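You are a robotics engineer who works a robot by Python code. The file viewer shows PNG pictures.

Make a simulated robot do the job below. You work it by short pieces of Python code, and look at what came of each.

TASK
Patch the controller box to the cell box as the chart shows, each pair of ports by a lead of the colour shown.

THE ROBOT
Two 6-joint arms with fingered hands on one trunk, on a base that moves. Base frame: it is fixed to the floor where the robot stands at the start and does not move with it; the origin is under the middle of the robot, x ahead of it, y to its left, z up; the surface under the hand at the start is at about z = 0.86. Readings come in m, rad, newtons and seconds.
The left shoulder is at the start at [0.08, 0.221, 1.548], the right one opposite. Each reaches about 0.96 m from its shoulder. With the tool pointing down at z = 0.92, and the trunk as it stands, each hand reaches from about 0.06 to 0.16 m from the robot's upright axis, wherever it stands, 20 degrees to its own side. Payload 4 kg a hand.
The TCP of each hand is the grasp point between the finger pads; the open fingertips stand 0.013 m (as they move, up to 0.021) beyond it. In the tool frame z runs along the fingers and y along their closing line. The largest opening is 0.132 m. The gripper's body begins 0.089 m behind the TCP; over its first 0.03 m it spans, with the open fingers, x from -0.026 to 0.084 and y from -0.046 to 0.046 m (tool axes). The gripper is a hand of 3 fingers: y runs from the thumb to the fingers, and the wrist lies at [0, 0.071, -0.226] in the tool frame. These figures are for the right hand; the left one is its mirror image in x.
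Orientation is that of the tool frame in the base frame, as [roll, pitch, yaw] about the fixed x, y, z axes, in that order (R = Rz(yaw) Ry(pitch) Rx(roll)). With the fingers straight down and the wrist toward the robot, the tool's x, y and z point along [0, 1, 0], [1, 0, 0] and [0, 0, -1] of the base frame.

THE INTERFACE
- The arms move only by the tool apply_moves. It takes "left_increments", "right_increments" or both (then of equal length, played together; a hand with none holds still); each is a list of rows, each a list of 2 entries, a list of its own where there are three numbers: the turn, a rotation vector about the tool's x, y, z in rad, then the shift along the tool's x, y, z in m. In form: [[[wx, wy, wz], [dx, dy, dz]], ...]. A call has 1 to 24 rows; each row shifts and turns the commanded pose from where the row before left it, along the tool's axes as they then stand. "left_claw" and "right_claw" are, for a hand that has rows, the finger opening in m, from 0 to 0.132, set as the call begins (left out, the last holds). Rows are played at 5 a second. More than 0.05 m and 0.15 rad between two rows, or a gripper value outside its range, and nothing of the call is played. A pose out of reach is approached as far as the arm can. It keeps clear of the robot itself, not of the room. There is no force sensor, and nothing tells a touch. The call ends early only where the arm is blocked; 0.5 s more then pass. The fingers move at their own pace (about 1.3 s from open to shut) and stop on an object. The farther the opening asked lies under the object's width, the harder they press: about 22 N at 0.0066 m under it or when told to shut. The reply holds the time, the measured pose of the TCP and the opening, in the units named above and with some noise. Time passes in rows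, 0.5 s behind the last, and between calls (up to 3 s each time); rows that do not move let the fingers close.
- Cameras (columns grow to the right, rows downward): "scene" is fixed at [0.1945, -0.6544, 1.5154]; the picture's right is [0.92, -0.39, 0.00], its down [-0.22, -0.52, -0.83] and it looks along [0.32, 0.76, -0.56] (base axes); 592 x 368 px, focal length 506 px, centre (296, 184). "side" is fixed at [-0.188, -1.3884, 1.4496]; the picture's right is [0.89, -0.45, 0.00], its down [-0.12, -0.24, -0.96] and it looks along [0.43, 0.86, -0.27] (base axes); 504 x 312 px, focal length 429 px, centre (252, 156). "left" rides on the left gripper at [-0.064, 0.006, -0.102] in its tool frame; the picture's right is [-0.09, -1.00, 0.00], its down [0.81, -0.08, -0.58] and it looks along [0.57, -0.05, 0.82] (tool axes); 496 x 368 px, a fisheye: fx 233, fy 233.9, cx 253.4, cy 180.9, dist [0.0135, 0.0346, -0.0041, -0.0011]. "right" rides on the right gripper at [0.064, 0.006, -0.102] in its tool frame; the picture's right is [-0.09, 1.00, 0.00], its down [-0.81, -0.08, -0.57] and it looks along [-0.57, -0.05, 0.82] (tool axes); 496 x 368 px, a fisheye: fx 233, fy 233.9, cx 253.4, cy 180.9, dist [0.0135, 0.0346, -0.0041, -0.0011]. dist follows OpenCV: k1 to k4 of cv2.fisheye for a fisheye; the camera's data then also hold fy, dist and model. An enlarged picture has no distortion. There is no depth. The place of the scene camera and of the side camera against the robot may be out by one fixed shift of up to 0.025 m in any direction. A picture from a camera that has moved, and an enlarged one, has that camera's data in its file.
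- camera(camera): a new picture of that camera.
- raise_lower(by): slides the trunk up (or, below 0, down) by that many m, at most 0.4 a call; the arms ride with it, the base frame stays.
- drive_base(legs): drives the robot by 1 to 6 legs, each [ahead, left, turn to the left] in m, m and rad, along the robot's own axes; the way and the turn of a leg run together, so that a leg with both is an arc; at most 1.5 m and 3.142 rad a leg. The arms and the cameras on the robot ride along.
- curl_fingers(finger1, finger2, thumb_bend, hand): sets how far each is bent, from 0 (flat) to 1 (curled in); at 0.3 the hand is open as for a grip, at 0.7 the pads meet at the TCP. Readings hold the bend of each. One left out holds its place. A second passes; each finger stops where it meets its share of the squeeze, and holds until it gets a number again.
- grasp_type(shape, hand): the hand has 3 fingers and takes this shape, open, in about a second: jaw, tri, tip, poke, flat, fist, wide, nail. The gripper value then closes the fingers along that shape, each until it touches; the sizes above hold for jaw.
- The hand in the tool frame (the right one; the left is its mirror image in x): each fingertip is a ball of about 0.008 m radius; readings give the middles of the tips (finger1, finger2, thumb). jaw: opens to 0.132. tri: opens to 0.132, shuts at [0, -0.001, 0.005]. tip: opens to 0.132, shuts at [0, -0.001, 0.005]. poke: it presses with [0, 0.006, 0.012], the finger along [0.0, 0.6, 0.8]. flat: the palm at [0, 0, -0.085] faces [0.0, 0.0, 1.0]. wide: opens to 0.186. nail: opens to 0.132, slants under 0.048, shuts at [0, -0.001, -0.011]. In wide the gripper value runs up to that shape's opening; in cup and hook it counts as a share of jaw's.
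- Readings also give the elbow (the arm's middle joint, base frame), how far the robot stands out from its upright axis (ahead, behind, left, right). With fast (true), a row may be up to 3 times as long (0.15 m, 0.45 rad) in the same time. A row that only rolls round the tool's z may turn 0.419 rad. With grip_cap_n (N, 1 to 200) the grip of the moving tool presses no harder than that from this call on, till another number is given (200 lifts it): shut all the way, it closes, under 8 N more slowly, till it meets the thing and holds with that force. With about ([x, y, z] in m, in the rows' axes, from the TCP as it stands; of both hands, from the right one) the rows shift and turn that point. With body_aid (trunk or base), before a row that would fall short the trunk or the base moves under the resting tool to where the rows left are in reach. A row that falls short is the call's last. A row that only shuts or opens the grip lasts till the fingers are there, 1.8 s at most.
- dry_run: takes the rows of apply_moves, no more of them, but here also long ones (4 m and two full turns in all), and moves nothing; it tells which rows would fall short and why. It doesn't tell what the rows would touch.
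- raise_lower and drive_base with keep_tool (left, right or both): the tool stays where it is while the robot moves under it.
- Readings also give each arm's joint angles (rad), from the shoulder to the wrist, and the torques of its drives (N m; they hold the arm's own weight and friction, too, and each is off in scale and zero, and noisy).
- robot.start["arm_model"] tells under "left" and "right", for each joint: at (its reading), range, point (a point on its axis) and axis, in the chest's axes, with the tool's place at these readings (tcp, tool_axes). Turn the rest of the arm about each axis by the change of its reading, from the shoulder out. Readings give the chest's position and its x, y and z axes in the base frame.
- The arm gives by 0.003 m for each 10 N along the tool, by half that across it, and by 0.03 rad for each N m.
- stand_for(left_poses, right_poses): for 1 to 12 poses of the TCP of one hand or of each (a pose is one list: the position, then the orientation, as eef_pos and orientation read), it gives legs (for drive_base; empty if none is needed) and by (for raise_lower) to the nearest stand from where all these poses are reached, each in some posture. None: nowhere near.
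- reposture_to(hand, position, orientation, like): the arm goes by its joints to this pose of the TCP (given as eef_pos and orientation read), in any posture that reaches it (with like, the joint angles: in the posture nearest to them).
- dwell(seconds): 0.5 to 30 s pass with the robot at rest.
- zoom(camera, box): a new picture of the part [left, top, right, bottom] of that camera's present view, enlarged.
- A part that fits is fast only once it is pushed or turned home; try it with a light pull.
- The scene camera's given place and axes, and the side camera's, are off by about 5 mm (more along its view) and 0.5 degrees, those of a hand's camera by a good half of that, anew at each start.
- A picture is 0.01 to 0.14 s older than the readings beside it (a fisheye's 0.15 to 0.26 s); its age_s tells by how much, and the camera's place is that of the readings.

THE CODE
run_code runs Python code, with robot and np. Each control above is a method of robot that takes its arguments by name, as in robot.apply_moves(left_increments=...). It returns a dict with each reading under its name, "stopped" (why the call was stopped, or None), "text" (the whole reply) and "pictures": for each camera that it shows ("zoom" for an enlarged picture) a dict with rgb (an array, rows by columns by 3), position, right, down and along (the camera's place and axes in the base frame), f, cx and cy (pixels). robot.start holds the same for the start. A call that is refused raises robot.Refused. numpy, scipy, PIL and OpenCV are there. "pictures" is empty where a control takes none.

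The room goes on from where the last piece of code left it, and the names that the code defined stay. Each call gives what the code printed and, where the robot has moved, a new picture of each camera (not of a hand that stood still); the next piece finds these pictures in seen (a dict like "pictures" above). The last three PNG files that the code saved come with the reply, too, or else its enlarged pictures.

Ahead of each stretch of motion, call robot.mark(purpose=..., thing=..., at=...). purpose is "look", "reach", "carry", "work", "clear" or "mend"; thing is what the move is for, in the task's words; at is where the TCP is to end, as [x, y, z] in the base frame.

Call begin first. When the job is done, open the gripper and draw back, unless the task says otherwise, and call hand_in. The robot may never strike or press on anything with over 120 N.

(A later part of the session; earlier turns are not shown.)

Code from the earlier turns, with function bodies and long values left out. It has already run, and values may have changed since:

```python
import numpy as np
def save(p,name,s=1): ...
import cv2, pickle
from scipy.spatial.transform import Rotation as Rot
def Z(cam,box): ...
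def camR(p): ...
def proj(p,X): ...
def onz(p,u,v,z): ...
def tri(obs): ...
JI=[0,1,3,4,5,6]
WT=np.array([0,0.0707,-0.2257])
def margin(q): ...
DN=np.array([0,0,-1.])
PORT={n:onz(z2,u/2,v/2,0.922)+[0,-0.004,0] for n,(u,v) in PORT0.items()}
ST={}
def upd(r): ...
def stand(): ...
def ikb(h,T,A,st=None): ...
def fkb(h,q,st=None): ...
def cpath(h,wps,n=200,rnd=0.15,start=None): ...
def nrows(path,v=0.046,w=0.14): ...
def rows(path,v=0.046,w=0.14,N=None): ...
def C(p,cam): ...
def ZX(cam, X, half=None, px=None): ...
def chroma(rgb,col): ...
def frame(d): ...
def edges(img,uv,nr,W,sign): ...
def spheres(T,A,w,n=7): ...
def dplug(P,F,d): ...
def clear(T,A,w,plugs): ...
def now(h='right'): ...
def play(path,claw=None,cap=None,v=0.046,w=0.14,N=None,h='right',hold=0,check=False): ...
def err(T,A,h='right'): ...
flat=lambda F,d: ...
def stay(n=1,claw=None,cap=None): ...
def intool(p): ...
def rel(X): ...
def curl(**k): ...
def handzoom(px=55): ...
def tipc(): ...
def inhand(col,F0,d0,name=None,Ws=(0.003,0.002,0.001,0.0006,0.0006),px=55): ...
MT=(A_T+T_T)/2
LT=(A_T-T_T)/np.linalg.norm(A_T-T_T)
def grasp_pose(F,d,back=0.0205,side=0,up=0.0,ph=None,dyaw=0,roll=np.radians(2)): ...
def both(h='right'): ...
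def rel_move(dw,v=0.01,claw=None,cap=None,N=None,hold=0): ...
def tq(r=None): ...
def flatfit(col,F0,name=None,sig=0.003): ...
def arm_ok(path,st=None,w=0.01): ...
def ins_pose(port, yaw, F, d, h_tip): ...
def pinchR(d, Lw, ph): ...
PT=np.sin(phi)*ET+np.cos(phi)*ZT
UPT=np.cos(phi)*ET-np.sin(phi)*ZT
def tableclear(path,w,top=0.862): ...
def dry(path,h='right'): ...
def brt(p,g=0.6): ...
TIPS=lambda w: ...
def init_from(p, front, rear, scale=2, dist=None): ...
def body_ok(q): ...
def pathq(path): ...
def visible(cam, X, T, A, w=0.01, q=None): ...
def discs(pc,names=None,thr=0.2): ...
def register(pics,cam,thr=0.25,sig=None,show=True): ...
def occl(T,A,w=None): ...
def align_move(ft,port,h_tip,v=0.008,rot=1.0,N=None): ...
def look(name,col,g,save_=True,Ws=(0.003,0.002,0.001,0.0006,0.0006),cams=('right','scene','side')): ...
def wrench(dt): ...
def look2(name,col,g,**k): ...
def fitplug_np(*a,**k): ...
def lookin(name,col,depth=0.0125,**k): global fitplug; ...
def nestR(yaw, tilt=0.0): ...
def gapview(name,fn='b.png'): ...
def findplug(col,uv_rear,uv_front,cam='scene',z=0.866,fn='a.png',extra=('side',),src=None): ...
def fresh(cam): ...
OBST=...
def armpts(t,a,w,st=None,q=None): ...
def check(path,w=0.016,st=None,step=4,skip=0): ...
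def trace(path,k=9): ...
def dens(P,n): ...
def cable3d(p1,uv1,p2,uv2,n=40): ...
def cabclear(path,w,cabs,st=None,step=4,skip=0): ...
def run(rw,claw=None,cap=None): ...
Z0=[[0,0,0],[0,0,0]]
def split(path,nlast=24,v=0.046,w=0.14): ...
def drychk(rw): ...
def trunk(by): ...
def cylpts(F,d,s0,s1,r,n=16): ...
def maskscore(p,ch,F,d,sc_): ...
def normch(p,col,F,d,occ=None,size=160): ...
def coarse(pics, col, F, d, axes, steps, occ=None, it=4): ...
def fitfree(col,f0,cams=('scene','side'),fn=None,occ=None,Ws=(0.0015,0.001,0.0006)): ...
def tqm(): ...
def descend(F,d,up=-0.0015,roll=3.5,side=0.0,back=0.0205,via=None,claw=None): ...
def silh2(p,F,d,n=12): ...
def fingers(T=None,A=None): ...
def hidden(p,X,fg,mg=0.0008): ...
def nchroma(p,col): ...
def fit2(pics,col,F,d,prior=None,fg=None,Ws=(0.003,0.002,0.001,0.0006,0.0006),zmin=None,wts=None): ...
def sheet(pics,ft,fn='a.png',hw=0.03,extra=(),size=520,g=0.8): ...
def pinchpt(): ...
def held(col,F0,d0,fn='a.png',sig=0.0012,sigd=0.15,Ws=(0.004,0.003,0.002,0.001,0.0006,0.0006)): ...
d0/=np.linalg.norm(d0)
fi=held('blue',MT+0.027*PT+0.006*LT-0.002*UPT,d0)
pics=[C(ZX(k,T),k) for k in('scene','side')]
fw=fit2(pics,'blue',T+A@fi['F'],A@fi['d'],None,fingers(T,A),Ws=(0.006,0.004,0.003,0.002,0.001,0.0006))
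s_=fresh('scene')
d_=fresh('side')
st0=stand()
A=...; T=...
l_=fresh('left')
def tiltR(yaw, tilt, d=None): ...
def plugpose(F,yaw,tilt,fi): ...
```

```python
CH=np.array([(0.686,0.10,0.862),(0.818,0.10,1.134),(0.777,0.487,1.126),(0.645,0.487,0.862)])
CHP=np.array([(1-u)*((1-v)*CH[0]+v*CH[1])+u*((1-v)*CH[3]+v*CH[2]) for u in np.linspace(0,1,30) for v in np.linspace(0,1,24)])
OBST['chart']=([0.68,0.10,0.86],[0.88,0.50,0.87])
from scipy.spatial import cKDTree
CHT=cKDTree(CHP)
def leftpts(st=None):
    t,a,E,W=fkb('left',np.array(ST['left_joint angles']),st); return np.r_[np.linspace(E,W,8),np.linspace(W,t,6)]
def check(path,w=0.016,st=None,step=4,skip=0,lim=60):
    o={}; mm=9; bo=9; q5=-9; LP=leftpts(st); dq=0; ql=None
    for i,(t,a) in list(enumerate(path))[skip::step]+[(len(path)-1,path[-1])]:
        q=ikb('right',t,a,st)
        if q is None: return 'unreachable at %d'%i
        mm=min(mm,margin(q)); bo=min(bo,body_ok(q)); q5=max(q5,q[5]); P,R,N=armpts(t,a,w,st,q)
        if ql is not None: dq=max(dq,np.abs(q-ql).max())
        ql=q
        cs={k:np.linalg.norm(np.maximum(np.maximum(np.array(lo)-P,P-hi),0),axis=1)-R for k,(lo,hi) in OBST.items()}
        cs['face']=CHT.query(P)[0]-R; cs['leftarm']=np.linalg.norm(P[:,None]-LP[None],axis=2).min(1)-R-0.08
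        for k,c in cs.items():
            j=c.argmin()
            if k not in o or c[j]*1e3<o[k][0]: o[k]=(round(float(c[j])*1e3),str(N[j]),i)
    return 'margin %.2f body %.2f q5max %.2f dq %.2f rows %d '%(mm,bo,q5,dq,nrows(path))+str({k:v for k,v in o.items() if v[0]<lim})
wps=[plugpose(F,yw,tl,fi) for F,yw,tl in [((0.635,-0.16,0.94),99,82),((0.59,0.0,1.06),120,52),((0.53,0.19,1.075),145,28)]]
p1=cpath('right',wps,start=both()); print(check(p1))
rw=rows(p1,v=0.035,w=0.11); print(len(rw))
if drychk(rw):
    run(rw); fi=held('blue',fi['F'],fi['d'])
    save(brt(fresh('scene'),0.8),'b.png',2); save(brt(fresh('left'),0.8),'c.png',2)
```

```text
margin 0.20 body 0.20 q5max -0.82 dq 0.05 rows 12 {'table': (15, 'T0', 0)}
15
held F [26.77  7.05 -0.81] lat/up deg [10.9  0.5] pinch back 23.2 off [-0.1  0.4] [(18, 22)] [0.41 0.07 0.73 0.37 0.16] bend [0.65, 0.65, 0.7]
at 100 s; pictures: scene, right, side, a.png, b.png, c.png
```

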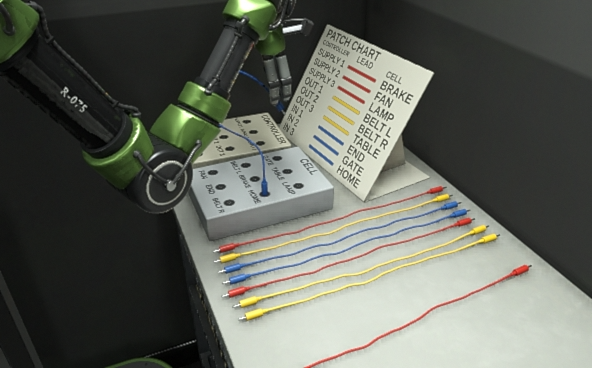

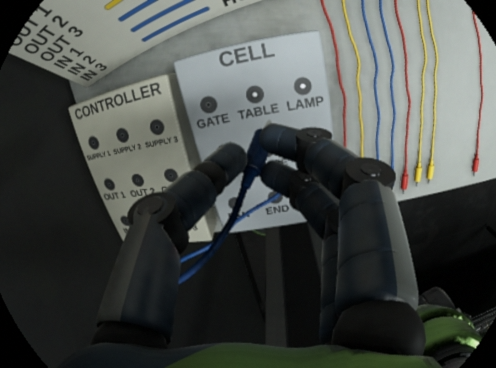

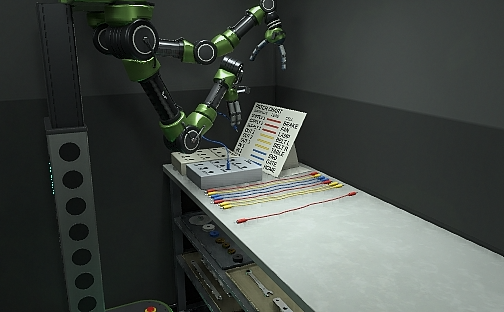

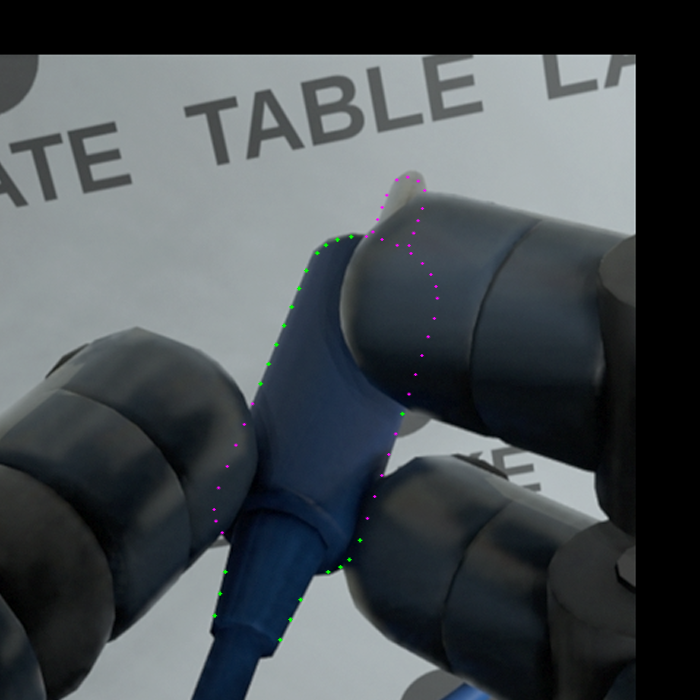

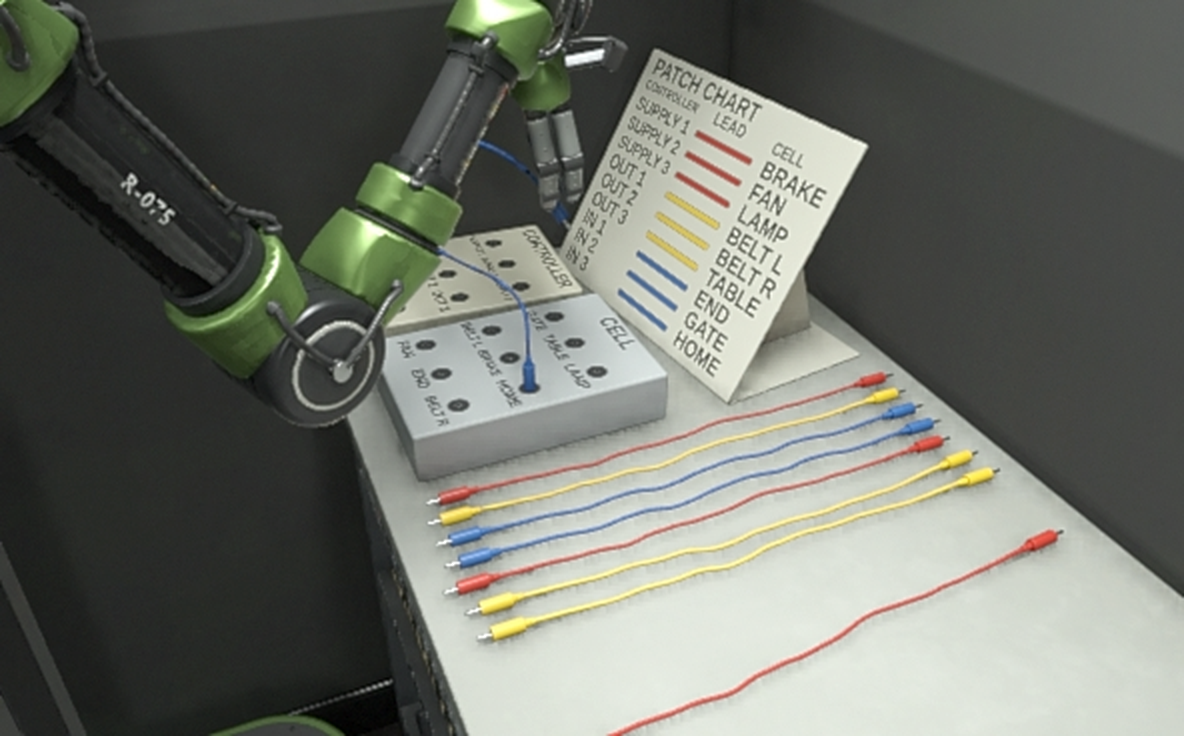

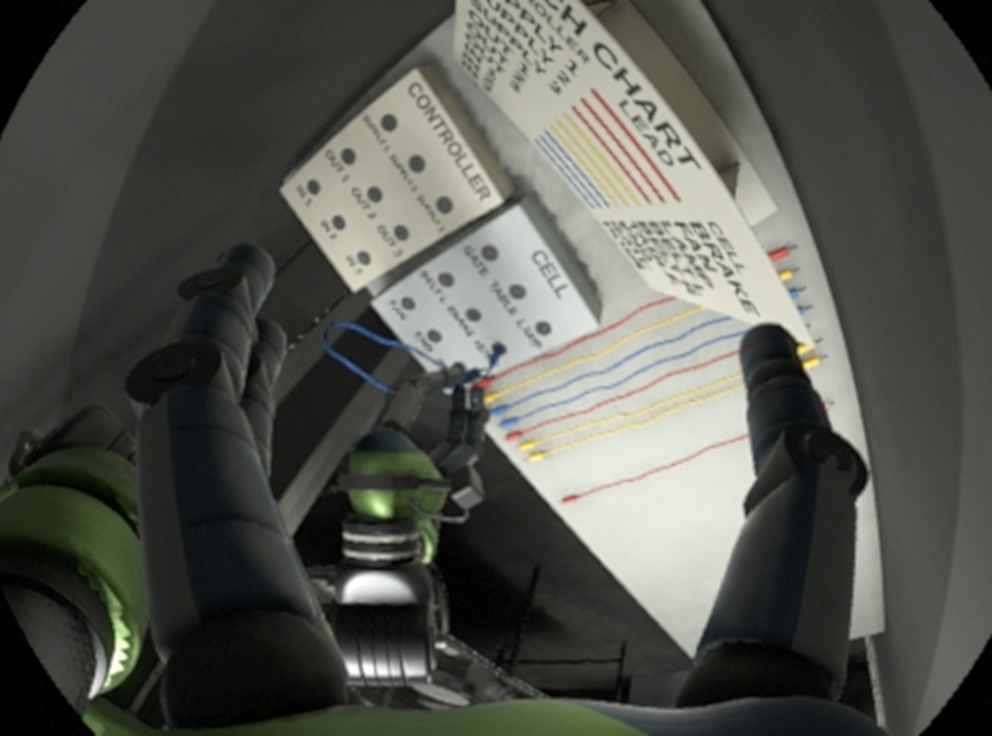

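```python
def portpics(name,cams=('right','scene','side'),reg=True):
    P=PORT[name]; pics=[]
    if 'right' in cams:
        robot.camera(camera='right')
        zs=[Z('right',b) for b in([200,85,320,205],[190,0,350,110],[300,10,470,170],[60,10,220,170])]
        (h1,*_),xh=register(zs,'right') if reg else([C(zs[0],'right')],None); pics.append(h1)
    for cam in cams:
        if cam!='right': pics.append(C(ZX(cam,P+[0,0,0.012]),cam))
    return pics
def look3(name,col,g,cams=('right','scene','side'),Ws=(0.004,0.003,0.002,0.001,0.0006,0.0006),fn='a.png',inside=False,fg=True):
    P=PORT[name]; pics=portpics(name,cams); T,A=both()
    if 'right' in cams:   # the hand as the registered camera places it
        p=pics[0]; tc=intool(p); R=camR(p).T@camR(tc); Th=np.array(p['position'])-R@tc['position']; Ah=Rot.from_matrix(R).as_matrix()
    else: Th,Ah=T,A
    F,d=(g['F'],g['d']) if g.get('world') else (Th+Ah@g['F'],Ah@g['d'])
    ft=fit2(pics,col,F,d,None,fingers(Th,Ah) if fg else None,Ws,zmin=P[2]+0.0005)
    ft['world']=True; ft['hand']=(Th,Ah); ft['tool']=dict(F=Ah.T@(ft['F']-Th),d=Ah.T@ft['d']); m,L=pinchpt(); ft['pinch']=Th+Ah@m
    print(name,'tip-port',((ft['tip']-P)*1e3).round(2),'lean deg',np.degrees(ft['d'][:2]).round(1),ft['inl'],'sd',ft['sd'][:3].round(2),'| in hand',rel(ft['tool']['F']),np.degrees([ft['tool']['d']@LT,ft['tool']['d']@UPT]).round(1),'pinch over face %.1f'%((ft['F']-ft['pinch'])@ft['d']*1e3),'hand-read',((Th-T)*1e3).round(1))
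    if fn: sheet(pics,ft,fn,extra=[P])
    return ft
P=PORT['IN 3']
wps=[plugpose((0.43,0.305,1.03),156,10,fi),plugpose(P+[0.003,-0.002,0.06],160,0,fi),plugpose(P+[0,0,0.0135+0.012],160,0,fi)]
p2=cpath('right',wps,start=both()); print(check(p2))
z=np.array([t[2] for t,_ in p2[1:]])-wps[-1][0][2]
rw=rows(p2,v=np.interp(z,[0.0,0.04,0.08],[0.012,0.022,0.035]),w=0.11); print(len(rw))
if drychk(rw):
    run(rw); g=look3('IN 3','blue',fi); save(brt(fresh('left'),0.8),'c.png',2)
```

```text
margin 0.19 body 0.22 q5max -1.54 dq 0.01 rows 7 {'cell': (46, 'B1', 199), 'ctrl': (33, 'B0', 199)}
11
right 7 discs [ 2.6 -0.2  1.6 -1.3  0.8  2.9] rms 0.31
IN 3 tip-port [-0.43  0.98  9.67] lean deg [-3.9  2.5] [(16, 21), (1, 2), (10, 26)] sd [0.08 0.04 0.09] | in hand [28.45  7.06 -1.08] [10.  -3.9] pinch over face 24.8 hand-read [-0.4 -1.9 -1.1]
at 103 s; pictures: scene, right, side, a.png, c.png
```

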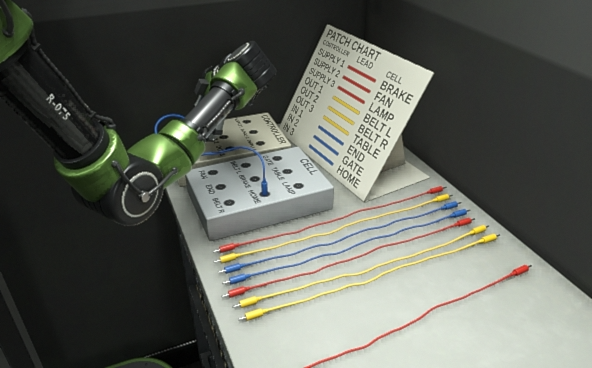

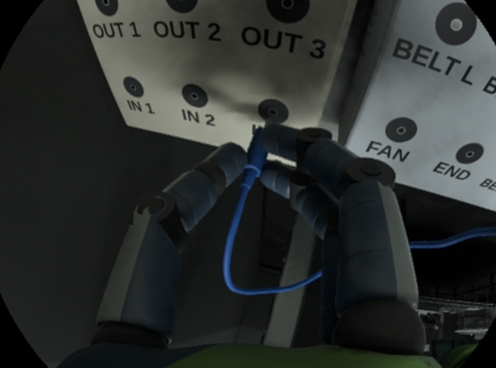

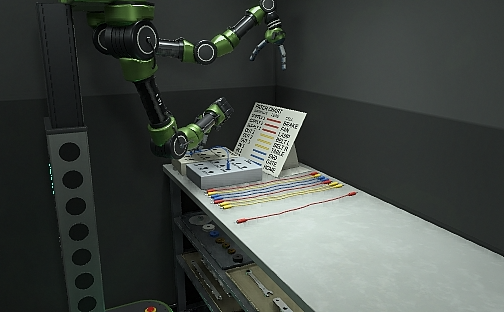

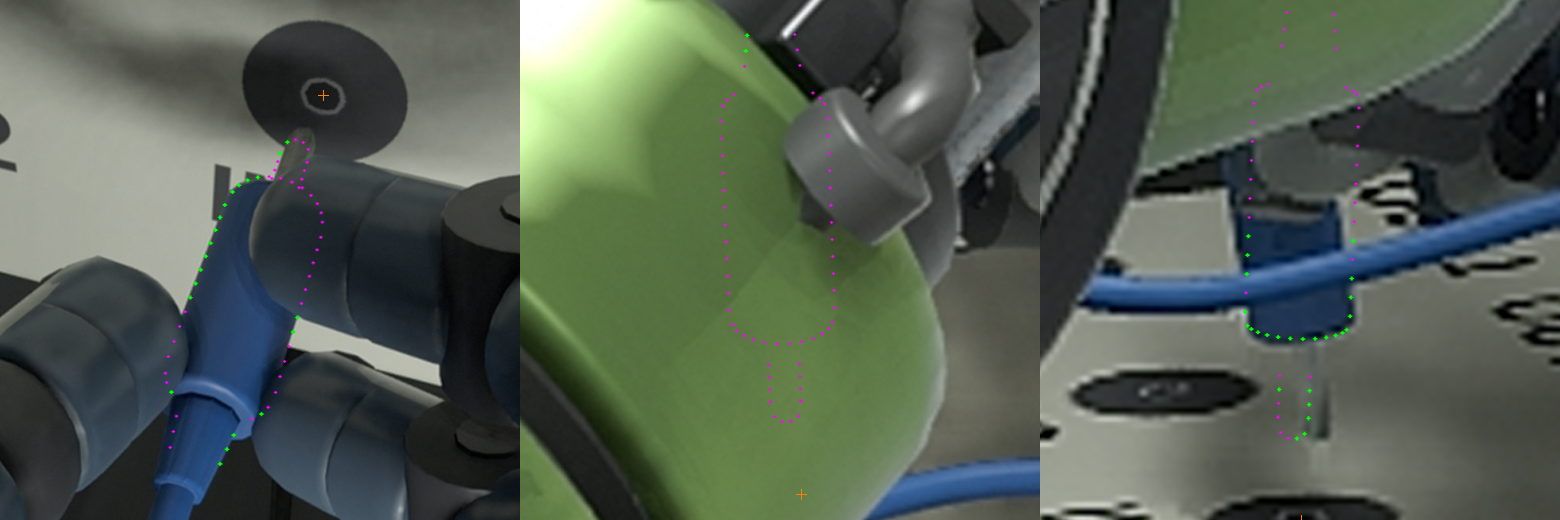

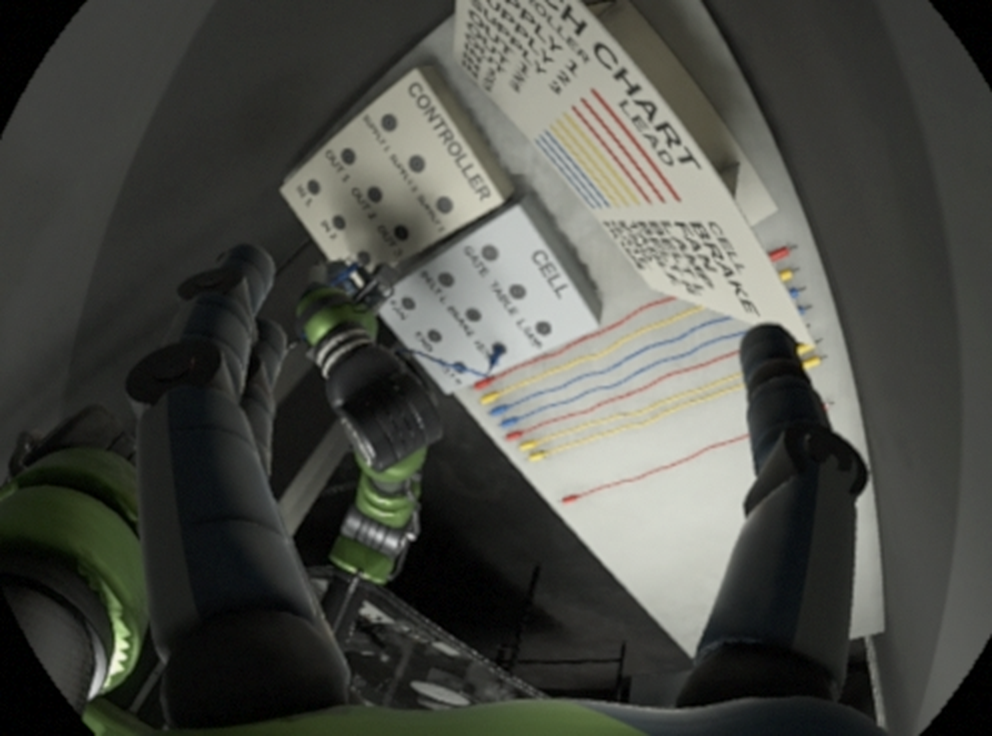

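```python
def score(pics,col,F,d,fg,zmin=None):
    s=0
    for p in pics:
        if '_ch' not in p or p['_col']!=col: p['_ch']=cv2.GaussianBlur(nchroma(p,col),(0,0),0.9); p['_col']=col
        X,uv,nr,K=silh2(p,F,d); ok=~hidden(p,X,fg)&(K!=3)&(K!=4)
        if zmin is not None: ok&=X[:,2]>zmin
        mm=np.linalg.norm(proj(p,F+p['right']*0.001)-proj(p,F)); w=max(1.3,0.35*mm)
        g=lambda u:cv2.remap(p['_ch'],(u[None,:,0]-0.5).astype(np.float32),(u[None,:,1]-0.5).astype(np.float32),cv2.INTER_LINEAR,borderMode=cv2.BORDER_REPLICATE)[0]
        s+=np.clip(g(uv-w*nr)-g(uv+w*nr),-15,30)[ok].sum()/30
    return s
def look3(name,col,g,cams=('right','scene','side'),Ws=(0.003,0.002,0.001,0.0006,0.0006),fn='a.png',starts=(0,0.12,0.24,-0.12),pinch=0.0015,nofg=False):
    P=PORT[name]; pics=portpics(name,cams); T,A=both()
    if 'right' in cams:
        p=pics[0]; tc=intool(p); R=camR(p).T@camR(tc); Th=np.array(p['position'])-R@tc['position']; Ah=Rot.from_matrix(R).as_matrix()
    else: Th,Ah=T,A
    F,d=(g['F'],g['d']) if g.get('world') else (Th+Ah@g['F'],Ah@g['d']); m,L=pinchpt(); mw=Th+Ah@m; Lw=Ah@L; fg=None if nofg else fingers(Th,Ah)
    def prior(F,d):
        e=mw-F; return (e-d*(e@d))/pinch
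    c=F+d*((mw-F)@d); out=[]
    for a in starts:
        R=Rot.from_rotvec(-a*Lw*np.sign(np.cross(Ah@PT,Ah@UPT)@-Lw)); ft=fit2(pics,col,c+R.apply(F-c),R.apply(d),prior if pinch else None,fg,Ws,zmin=P[2]+0.0005); ft['score']=score(pics,col,ft['F'],ft['d'],fg,P[2]+0.0005); out.append(ft)
    ft=max(out,key=lambda f:f['score']); print('scores',[round(f['score'],1) for f in out])
    ft['world']=True; ft['hand']=(Th,Ah); ft['tool']=dict(F=Ah.T@(ft['F']-Th),d=Ah.T@ft['d']); ft['pinch']=mw; e=mw-ft['F']
    print(name,'tip-port',((ft['tip']-P)*1e3).round(2),'lean deg',np.degrees(ft['d'][:2]).round(1),ft['inl'],'sd',ft['sd'][:3].round(2),'| in hand',rel(ft['tool']['F']),np.degrees([ft['tool']['d']@LT,ft['tool']['d']@UPT]).round(1),'pinch over face %.1f'%(-e@ft['d']*1e3),'off',((e-ft['d']*(e@ft['d']))@Ah@np.c_[LT,UPT]*1e3).round(1),'hand-read',((Th-T)*1e3).round(1))
    if fn: sheet(pics,ft,fn,extra=[P])
    return ft
g=look3('IN 3','blue',fi,cams=('right','side'))
```

```text
right 7 discs [ 2.6 -0.2  1.6 -1.2  0.8  2.9] rms 0.31
scores [np.float32(38.6), np.float32(38.7), np.float32(38.7), np.float32(38.5)]
IN 3 tip-port [2.5  0.13 9.86] lean deg [ 6.3 -0.3] [(19, 27), (27, 30)] sd [0.09 0.04 0.07] | in hand [28.29  7.04 -0.52] [9.1 6.6] pinch over face 24.5 off [-0.5  2.8] hand-read [-0.4 -1.9 -1.1]
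at 103 s; pictures: a.png
```

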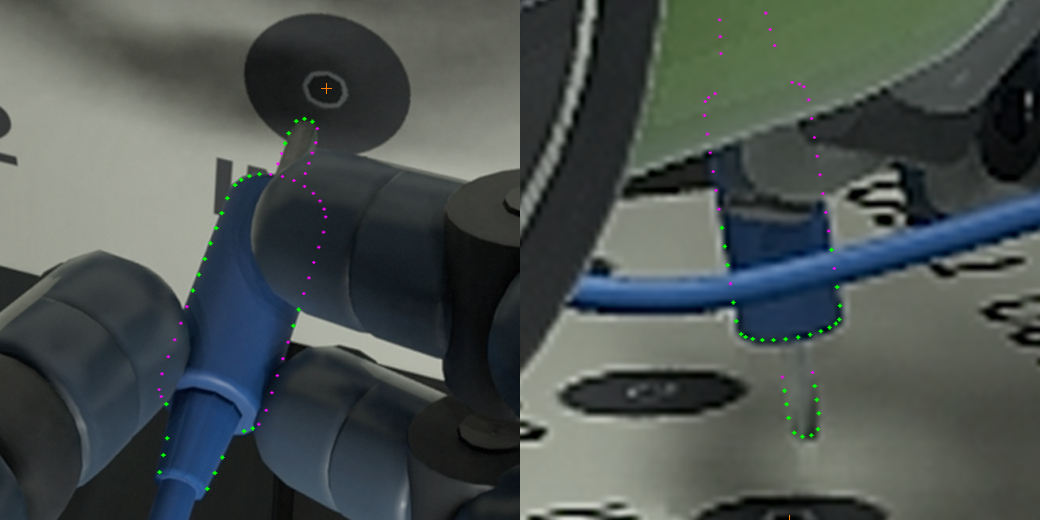

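```python
def align(g,name,h,v=0.006,rot=1.0):
    T,A=both(); d=g['d']; R=Rot.from_rotvec(np.cross(d,DN)*rot).as_matrix(); Th,Ah=g['hand']
    goal=PORT[name]+[0,0,h]; T2=T+(goal+R@(Th-g['tip'])-Th)
    p=cpath('right',[(T2,R@A)],start=(T,A)); run(rows(p,v=v,w=0.06)); return dict(F=goal-R@d*0.0135,d=R@d,world=True)
g2=align(g,'IN 3',0.002); t0=tq()
g=look3('IN 3','blue',g['tool'],cams=('right','side'))
save(brt(C(ZX('scene',PORT['IN 3']),'scene'),0.8),'b.png',1)
```

```text
right 6 discs [ 3.2 -1.5  0.9 -0.2  0.4  3.9] rms 0.36
scores [np.float32(40.6), np.float32(40.7), np.float32(40.6), np.float32(40.6)]
IN 3 tip-port [0.79 0.53 2.47] lean deg [ 1.2 -0.3] [(16, 23), (30, 38)] sd [0.08 0.04 0.06] | in hand [27.82  6.95 -0.39] [9.1 7.5] pinch over face 23.6 off [0.2 3.6] hand-read [-0.1 -2.3 -2.3]
at 104 s; pictures: scene, right, side, a.png, b.png
```

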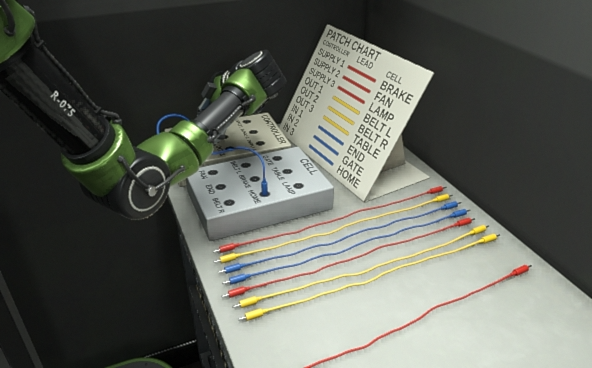

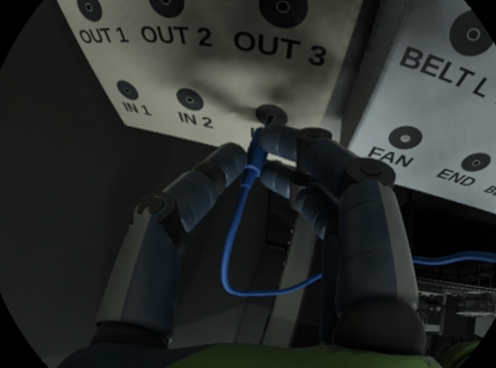

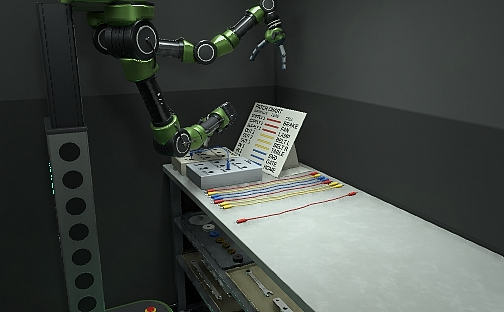

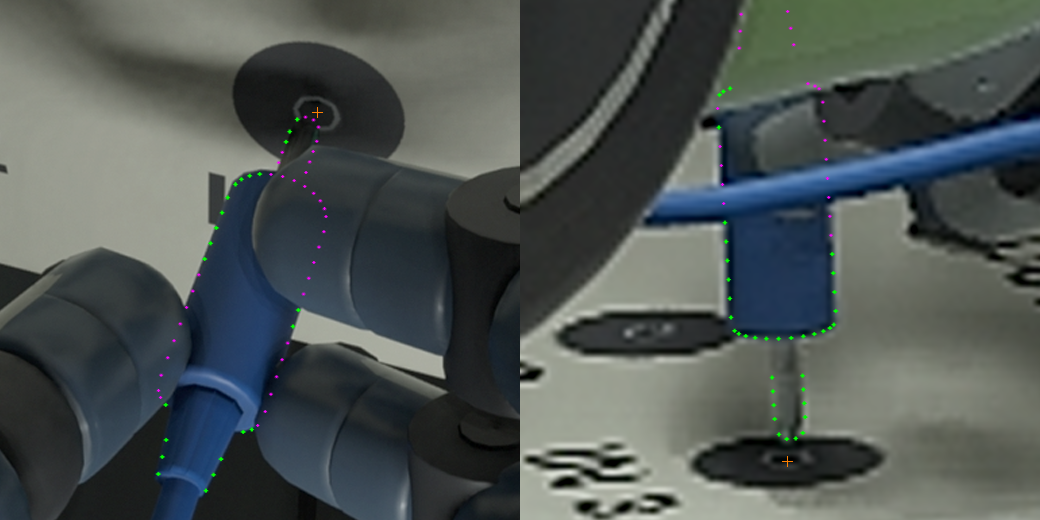

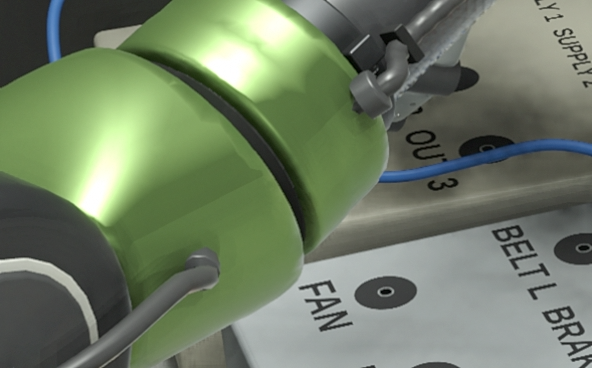

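```python
def insert(g,name,depth=0.0095,step=0.003):
    T,A=both(); e=PORT[name]-g['tip']; h=-e[2]; lat=np.array([e[0],e[1],0]); first=max(h-0.0018,0)
    rw=[[[0,0,0],(A.T@(lat+[0,0,-first])).tolist()]]; rest=h-first+depth; n=int(np.ceil(rest/step))
    rw+=[[[0,0,0],(A.T@np.array([0,0,-rest/n])).tolist()]]*n
    return run(rw)
robot.mark(purpose='work',thing='blue lead plug into IN 3',at=(both()[0]+[0,0,-0.012]).tolist())
insert(g,'IN 3',0.009); print('force',wrench(tq()-t0),ST['right_bend'])
g=look3('IN 3','blue',g['tool'],cams=('right','side'),starts=(0,-0.1))
```

```text
force [0.7035 0.3495 1.2311] [0.65, 0.68, 0.7]
right 6 discs [ 2.   0.9  0.3  3.9 -0.9  1.3] rms 0.47
scores [np.float32(27.8), np.float32(25.1)]
IN 3 tip-port [-7.49  3.93 -3.  ] lean deg [-11.1   7.2] [(7, 13), (9, 29)] sd [0.11 0.07 0.08] | in hand [22.49  4.06 -6.11] [ 6.5 -7. ] pinch over face 19.1 off [0.4 3.2] hand-read [ 0.4 -1.6 -0.9]
at 106 s; pictures: scene, right, side, a.png
```

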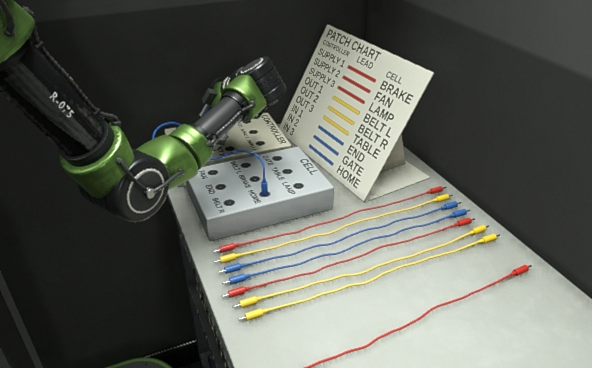

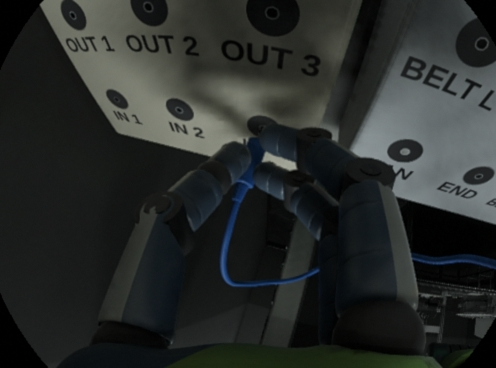

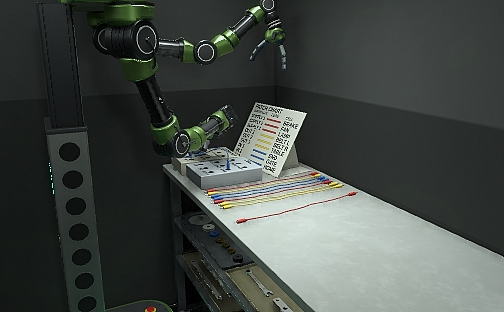

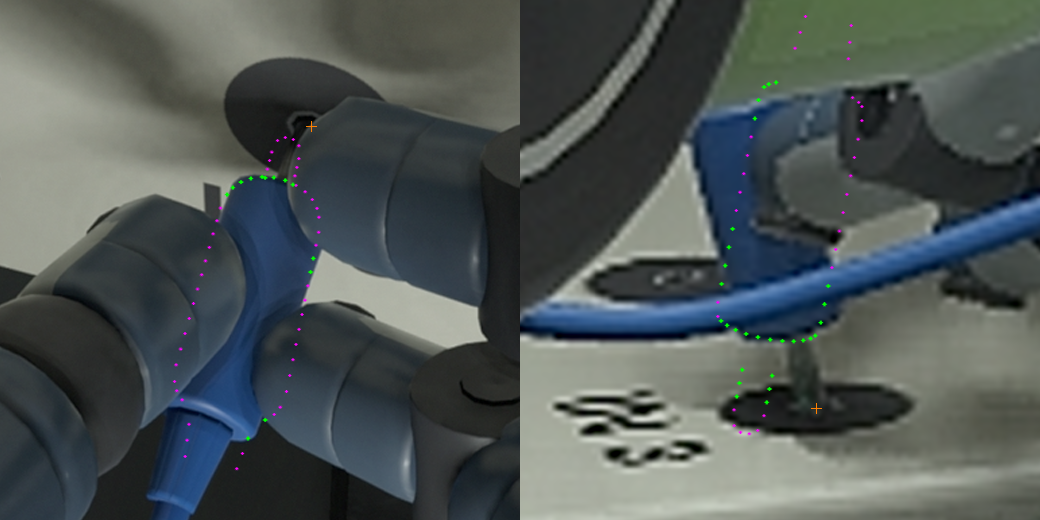

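```python
P=PORT['IN 3']; d=np.array([np.sin(np.radians(12)),-0.03,-np.cos(np.radians(12))]); d/=np.linalg.norm(d)
g=look3('IN 3','blue',dict(F=P-d*0.009,d=d,world=True),cams=('right','side'),starts=(0,),pinch=None,Ws=(0.002,0.001,0.001,0.0006,0.0006))
Th,Ah=g['hand']; print('tips-port',((Th+np.array(ST['right_fingertips'])@Ah.T-P)*1e3).round(1)); print(Ah@LT,Ah@UPT,Ah@PT)
l_=C(ZX('left',P+[0,0,0.02],px=42),'left'); save(brt(l_,0.6),'b.png',1.5)
gapview('IN 3','c.png')
```

```text
right 6 discs [ 2.   0.9  0.3  3.7 -1.   1.3] rms 0.44
scores [np.float32(46.5)]
IN 3 tip-port [ 0.24  0.07 -2.91] lean deg [11. -3.] [(12, 23), (27, 40)] sd [0.06 0.04 0.05] | in hand [21.94  4.49 -3.29] [ 8.1 17.2] pinch over face 16.4 off [0.2 7.6] hand-read [ 0.4 -1.7 -0.9]
tips-port [[ 20.3 -13.7  19.2]
 [ -2.5 -11.1  28.8]
 [  5.8   7.9  27.2]]
[-0.3513 -0.9216 -0.165 ] [ 0.9354 -0.3377 -0.1052] [-0.0413  0.1912 -0.9807]
at 106 s; pictures: a.png, b.png, c.png
```

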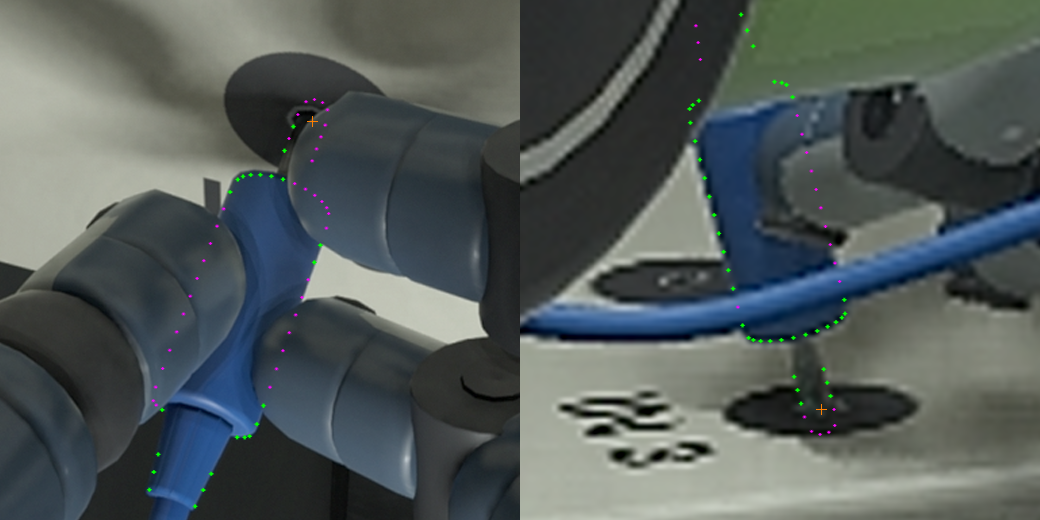

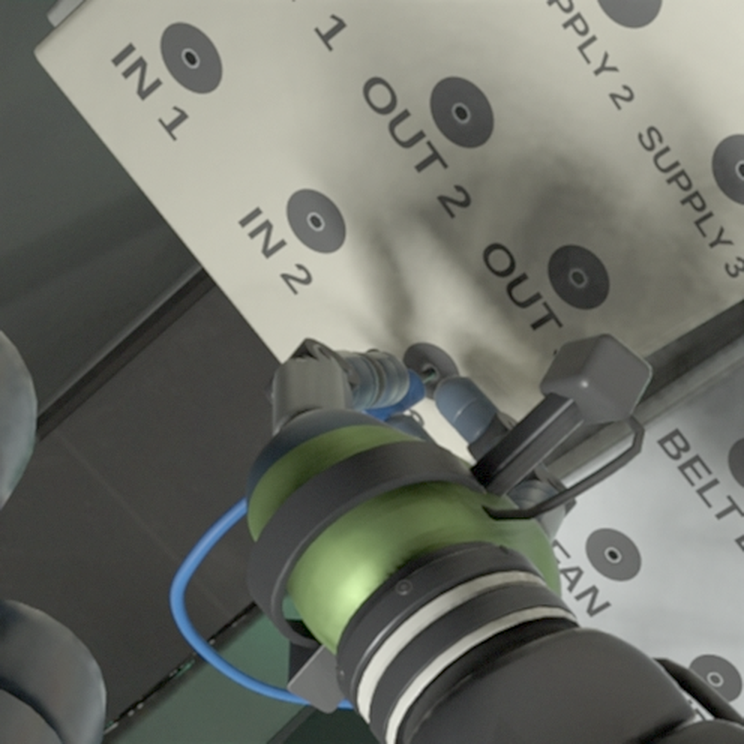

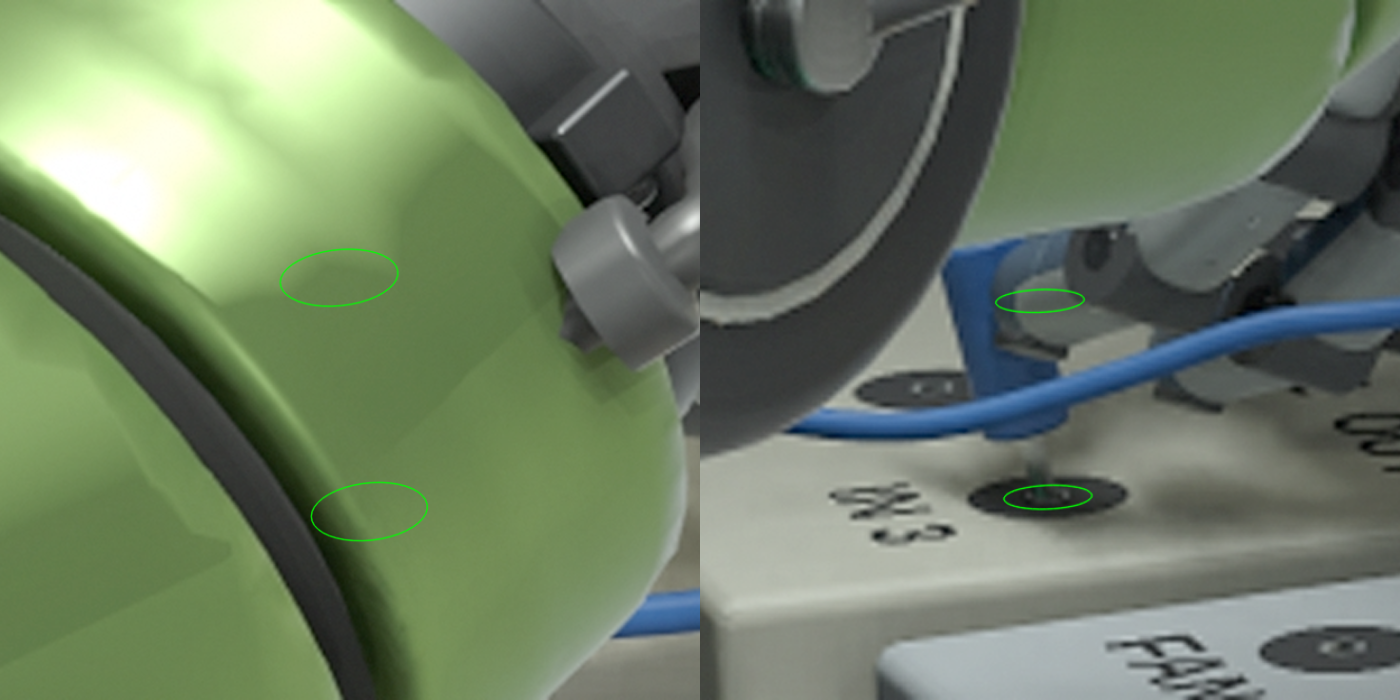

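```python
DPUSH=PT+0.06*LT; DPUSH/=np.linalg.norm(DPUSH)
def handmove(g,M_goal,A_goal,via=(),v=0.008,w=0.05,claw=None,cap=None,lead=0):
    # move so that the pinch point MT goes to M_goal, by the camera's own placing of the hand
    T,A=both(); Th,Ah=g['hand']; off=T-Th; dR=A@Ah.T
    wps=[(M-a@MT+off,dR@a) for M,a in list(via)+[(M_goal,A_goal)]]
    return run([Z0]*lead+rows(cpath('right',wps,start=(T,A)),v=v,w=w),claw=claw,cap=cap)
def upright(A,dt):
    dw=A@dt; ax=np.cross(dw,DN); return Rot.from_rotvec(ax).as_matrix()@A
Th,Ah=g['hand']; Ap=upright(Ah,DPUSH); Mg=g['F']-0.0355*g['d']+Ap@UPT*(-0.001); M0=Th+Ah@MT
print((M0-P)*1e3,(Mg-P)*1e3)
robot.mark(purpose='mend',thing='blue lead plug in IN 3',at=(Mg-Ap@MT).tolist())
handmove(g,Mg,Ap,via=[(M0+[-0.001,0.001,0.006],Ah)],claw=0.016,cap=200)
g=look3('IN 3','blue',dict(F=g['F'],d=g['d'],world=True),cams=('right','side'),starts=(0,0.1,-0.1),pinch=None,Ws=(0.003,0.002,0.001,0.0006,0.0006))
```

```text
[ 3.1966 -0.4028 32.223 ] [-10.142    2.9386  45.1032]
right 6 discs [ 2.8 -2.3  1.3 -1.5  0.3  0.7] rms 0.36
scores [np.float32(65.2), np.float32(65.2), np.float32(65.2)]
IN 3 tip-port [ 0.87  0.05 -2.34] lean deg [ 9.9 -1.7] [(29, 42), (27, 34)] sd [0.05 0.03 0.06] | in hand [33.88  1.39  9.41] [ 1.5 10.6] pinch over face 35.0 off [-0.7 -3. ] hand-read [ 0.5 -2.5 -2.4]
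at 108 s; pictures: scene, right, side, a.png
```

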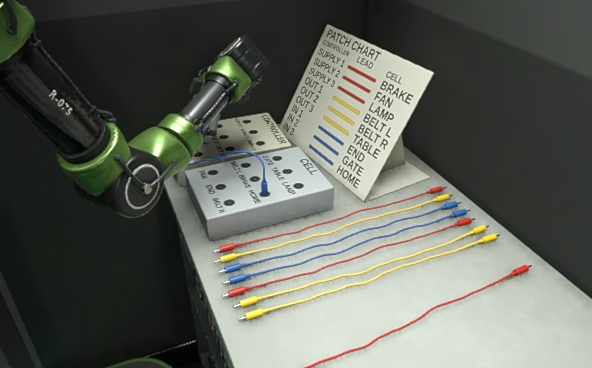

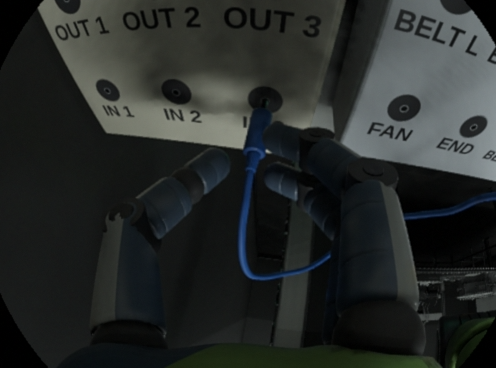

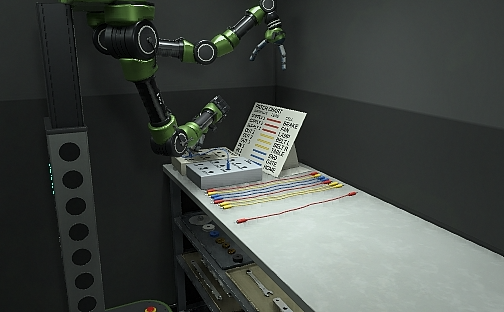

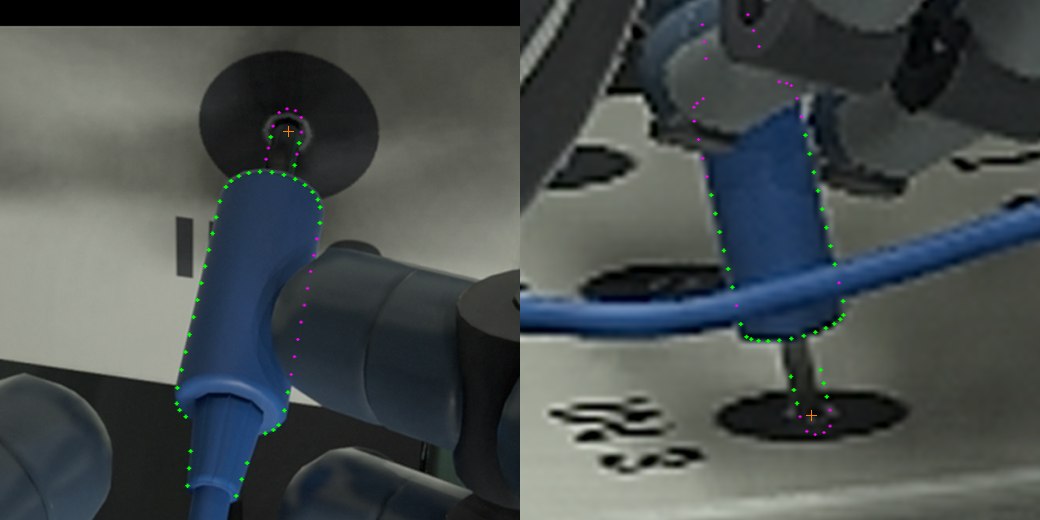

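```python
t0=tq(); Th,Ah=g['hand']; M0=Th+Ah@MT; print((M0-P)*1e3,(g['pinch']-P)*1e3)
Mg=P+[0,0,(M0-P)[2]+0.0003]-0.0008*(Ah@UPT)
handmove(g,Mg,Ah,via=[],v=0.004,claw=0.001,lead=1)
print('force',wrench(tq()-t0),ST['right_bend'],rel(ST['right_fingertips']))
g=look3('IN 3','blue',dict(F=P+[0,0,0.011],d=DN,world=True),cams=('right','side'),starts=(0,0.1,-0.1),pinch=None,Ws=(0.003,0.002,0.001,0.0006,0.0006))
```

```text
[-10.1382   2.9374  44.9612] [-10.0561   3.2182  44.8641]
force [-0.4194  0.886  -1.4266] [0.72, 0.73, 0.74] [[ 6.63 -3.3  16.03]
 [-3.77  3.53 -3.7 ]
 [-1.14 -3.3   6.47]]
right 6 discs [ 2.3 -1.2 -0.5 -0.3  0.1  3.2] rms 0.3
scores [np.float32(-0.0), np.float32(-3.6), np.float32(-0.2)]
IN 3 tip-port [ 8.5   0.3  -2.96] lean deg [7.  4.7] [(2, 3), (5, 6)] sd [0.75 0.39 0.66] | in hand [34.96  0.52  7.34] [-3.7  5.6] pinch over face 37.7 off [-2.8 -2.2] hand-read [ 0.6 -2.  -1.8]
at 110 s; pictures: scene, right, side, a.png
```

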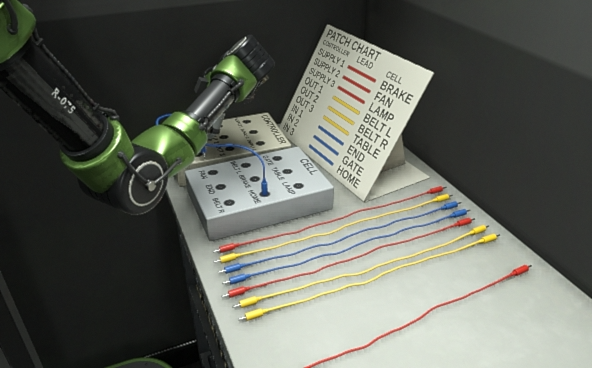

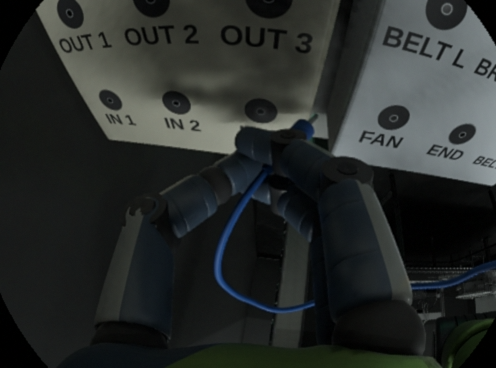

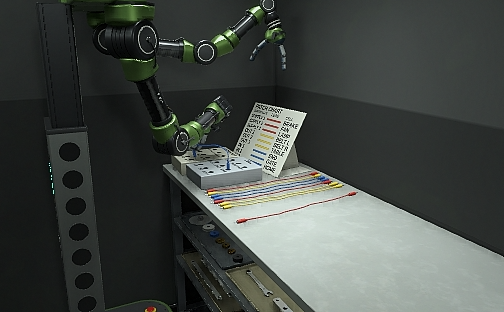

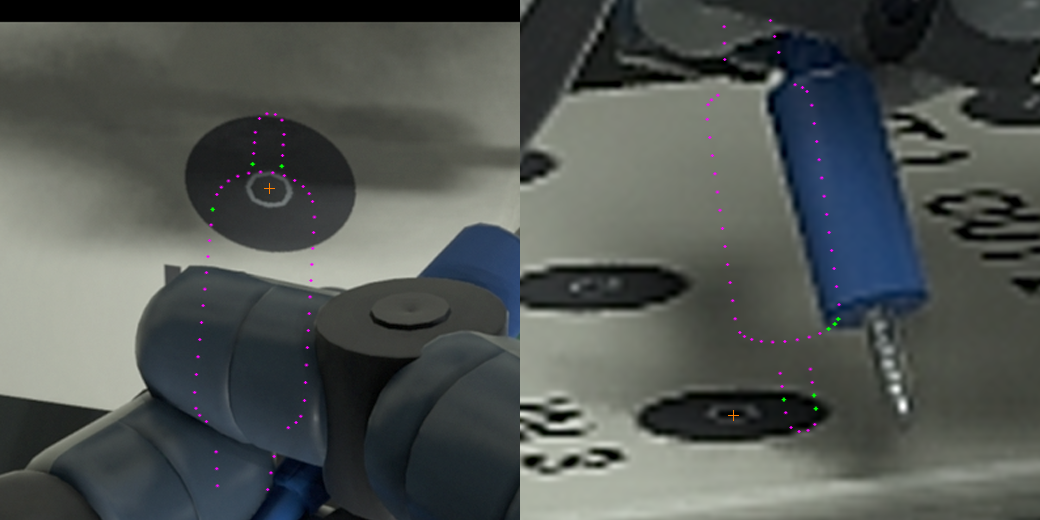

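```python
T,A=both(); c=P+[0.01,-0.02,0.03]
ps=[C(ZX('side',c),'side'),C(ZX('scene',c),'scene'),C(ZX('left',c,px=42),'left'),C(Z('right',[220,90,340,210]),'right')]
save(brt(ps[0],0.6),'a.png',2); save(np.hstack([cv2.resize(brt(p,0.55)['rgb'],(700,700)) for p in ps[2:]]),'b.png'); save(brt(ps[1],0.7),'c.png',1.5)
print(ST['right_fingertips'],ST['right_gripper_width'])
```

```text
[[0.0111, 0.0038, 0.0037], [-0.012, 0.0007, 0.0029], [0.0002, -0.0011, 0.0007]] 0.0
at 110 s; pictures: a.png, b.png, c.png
```

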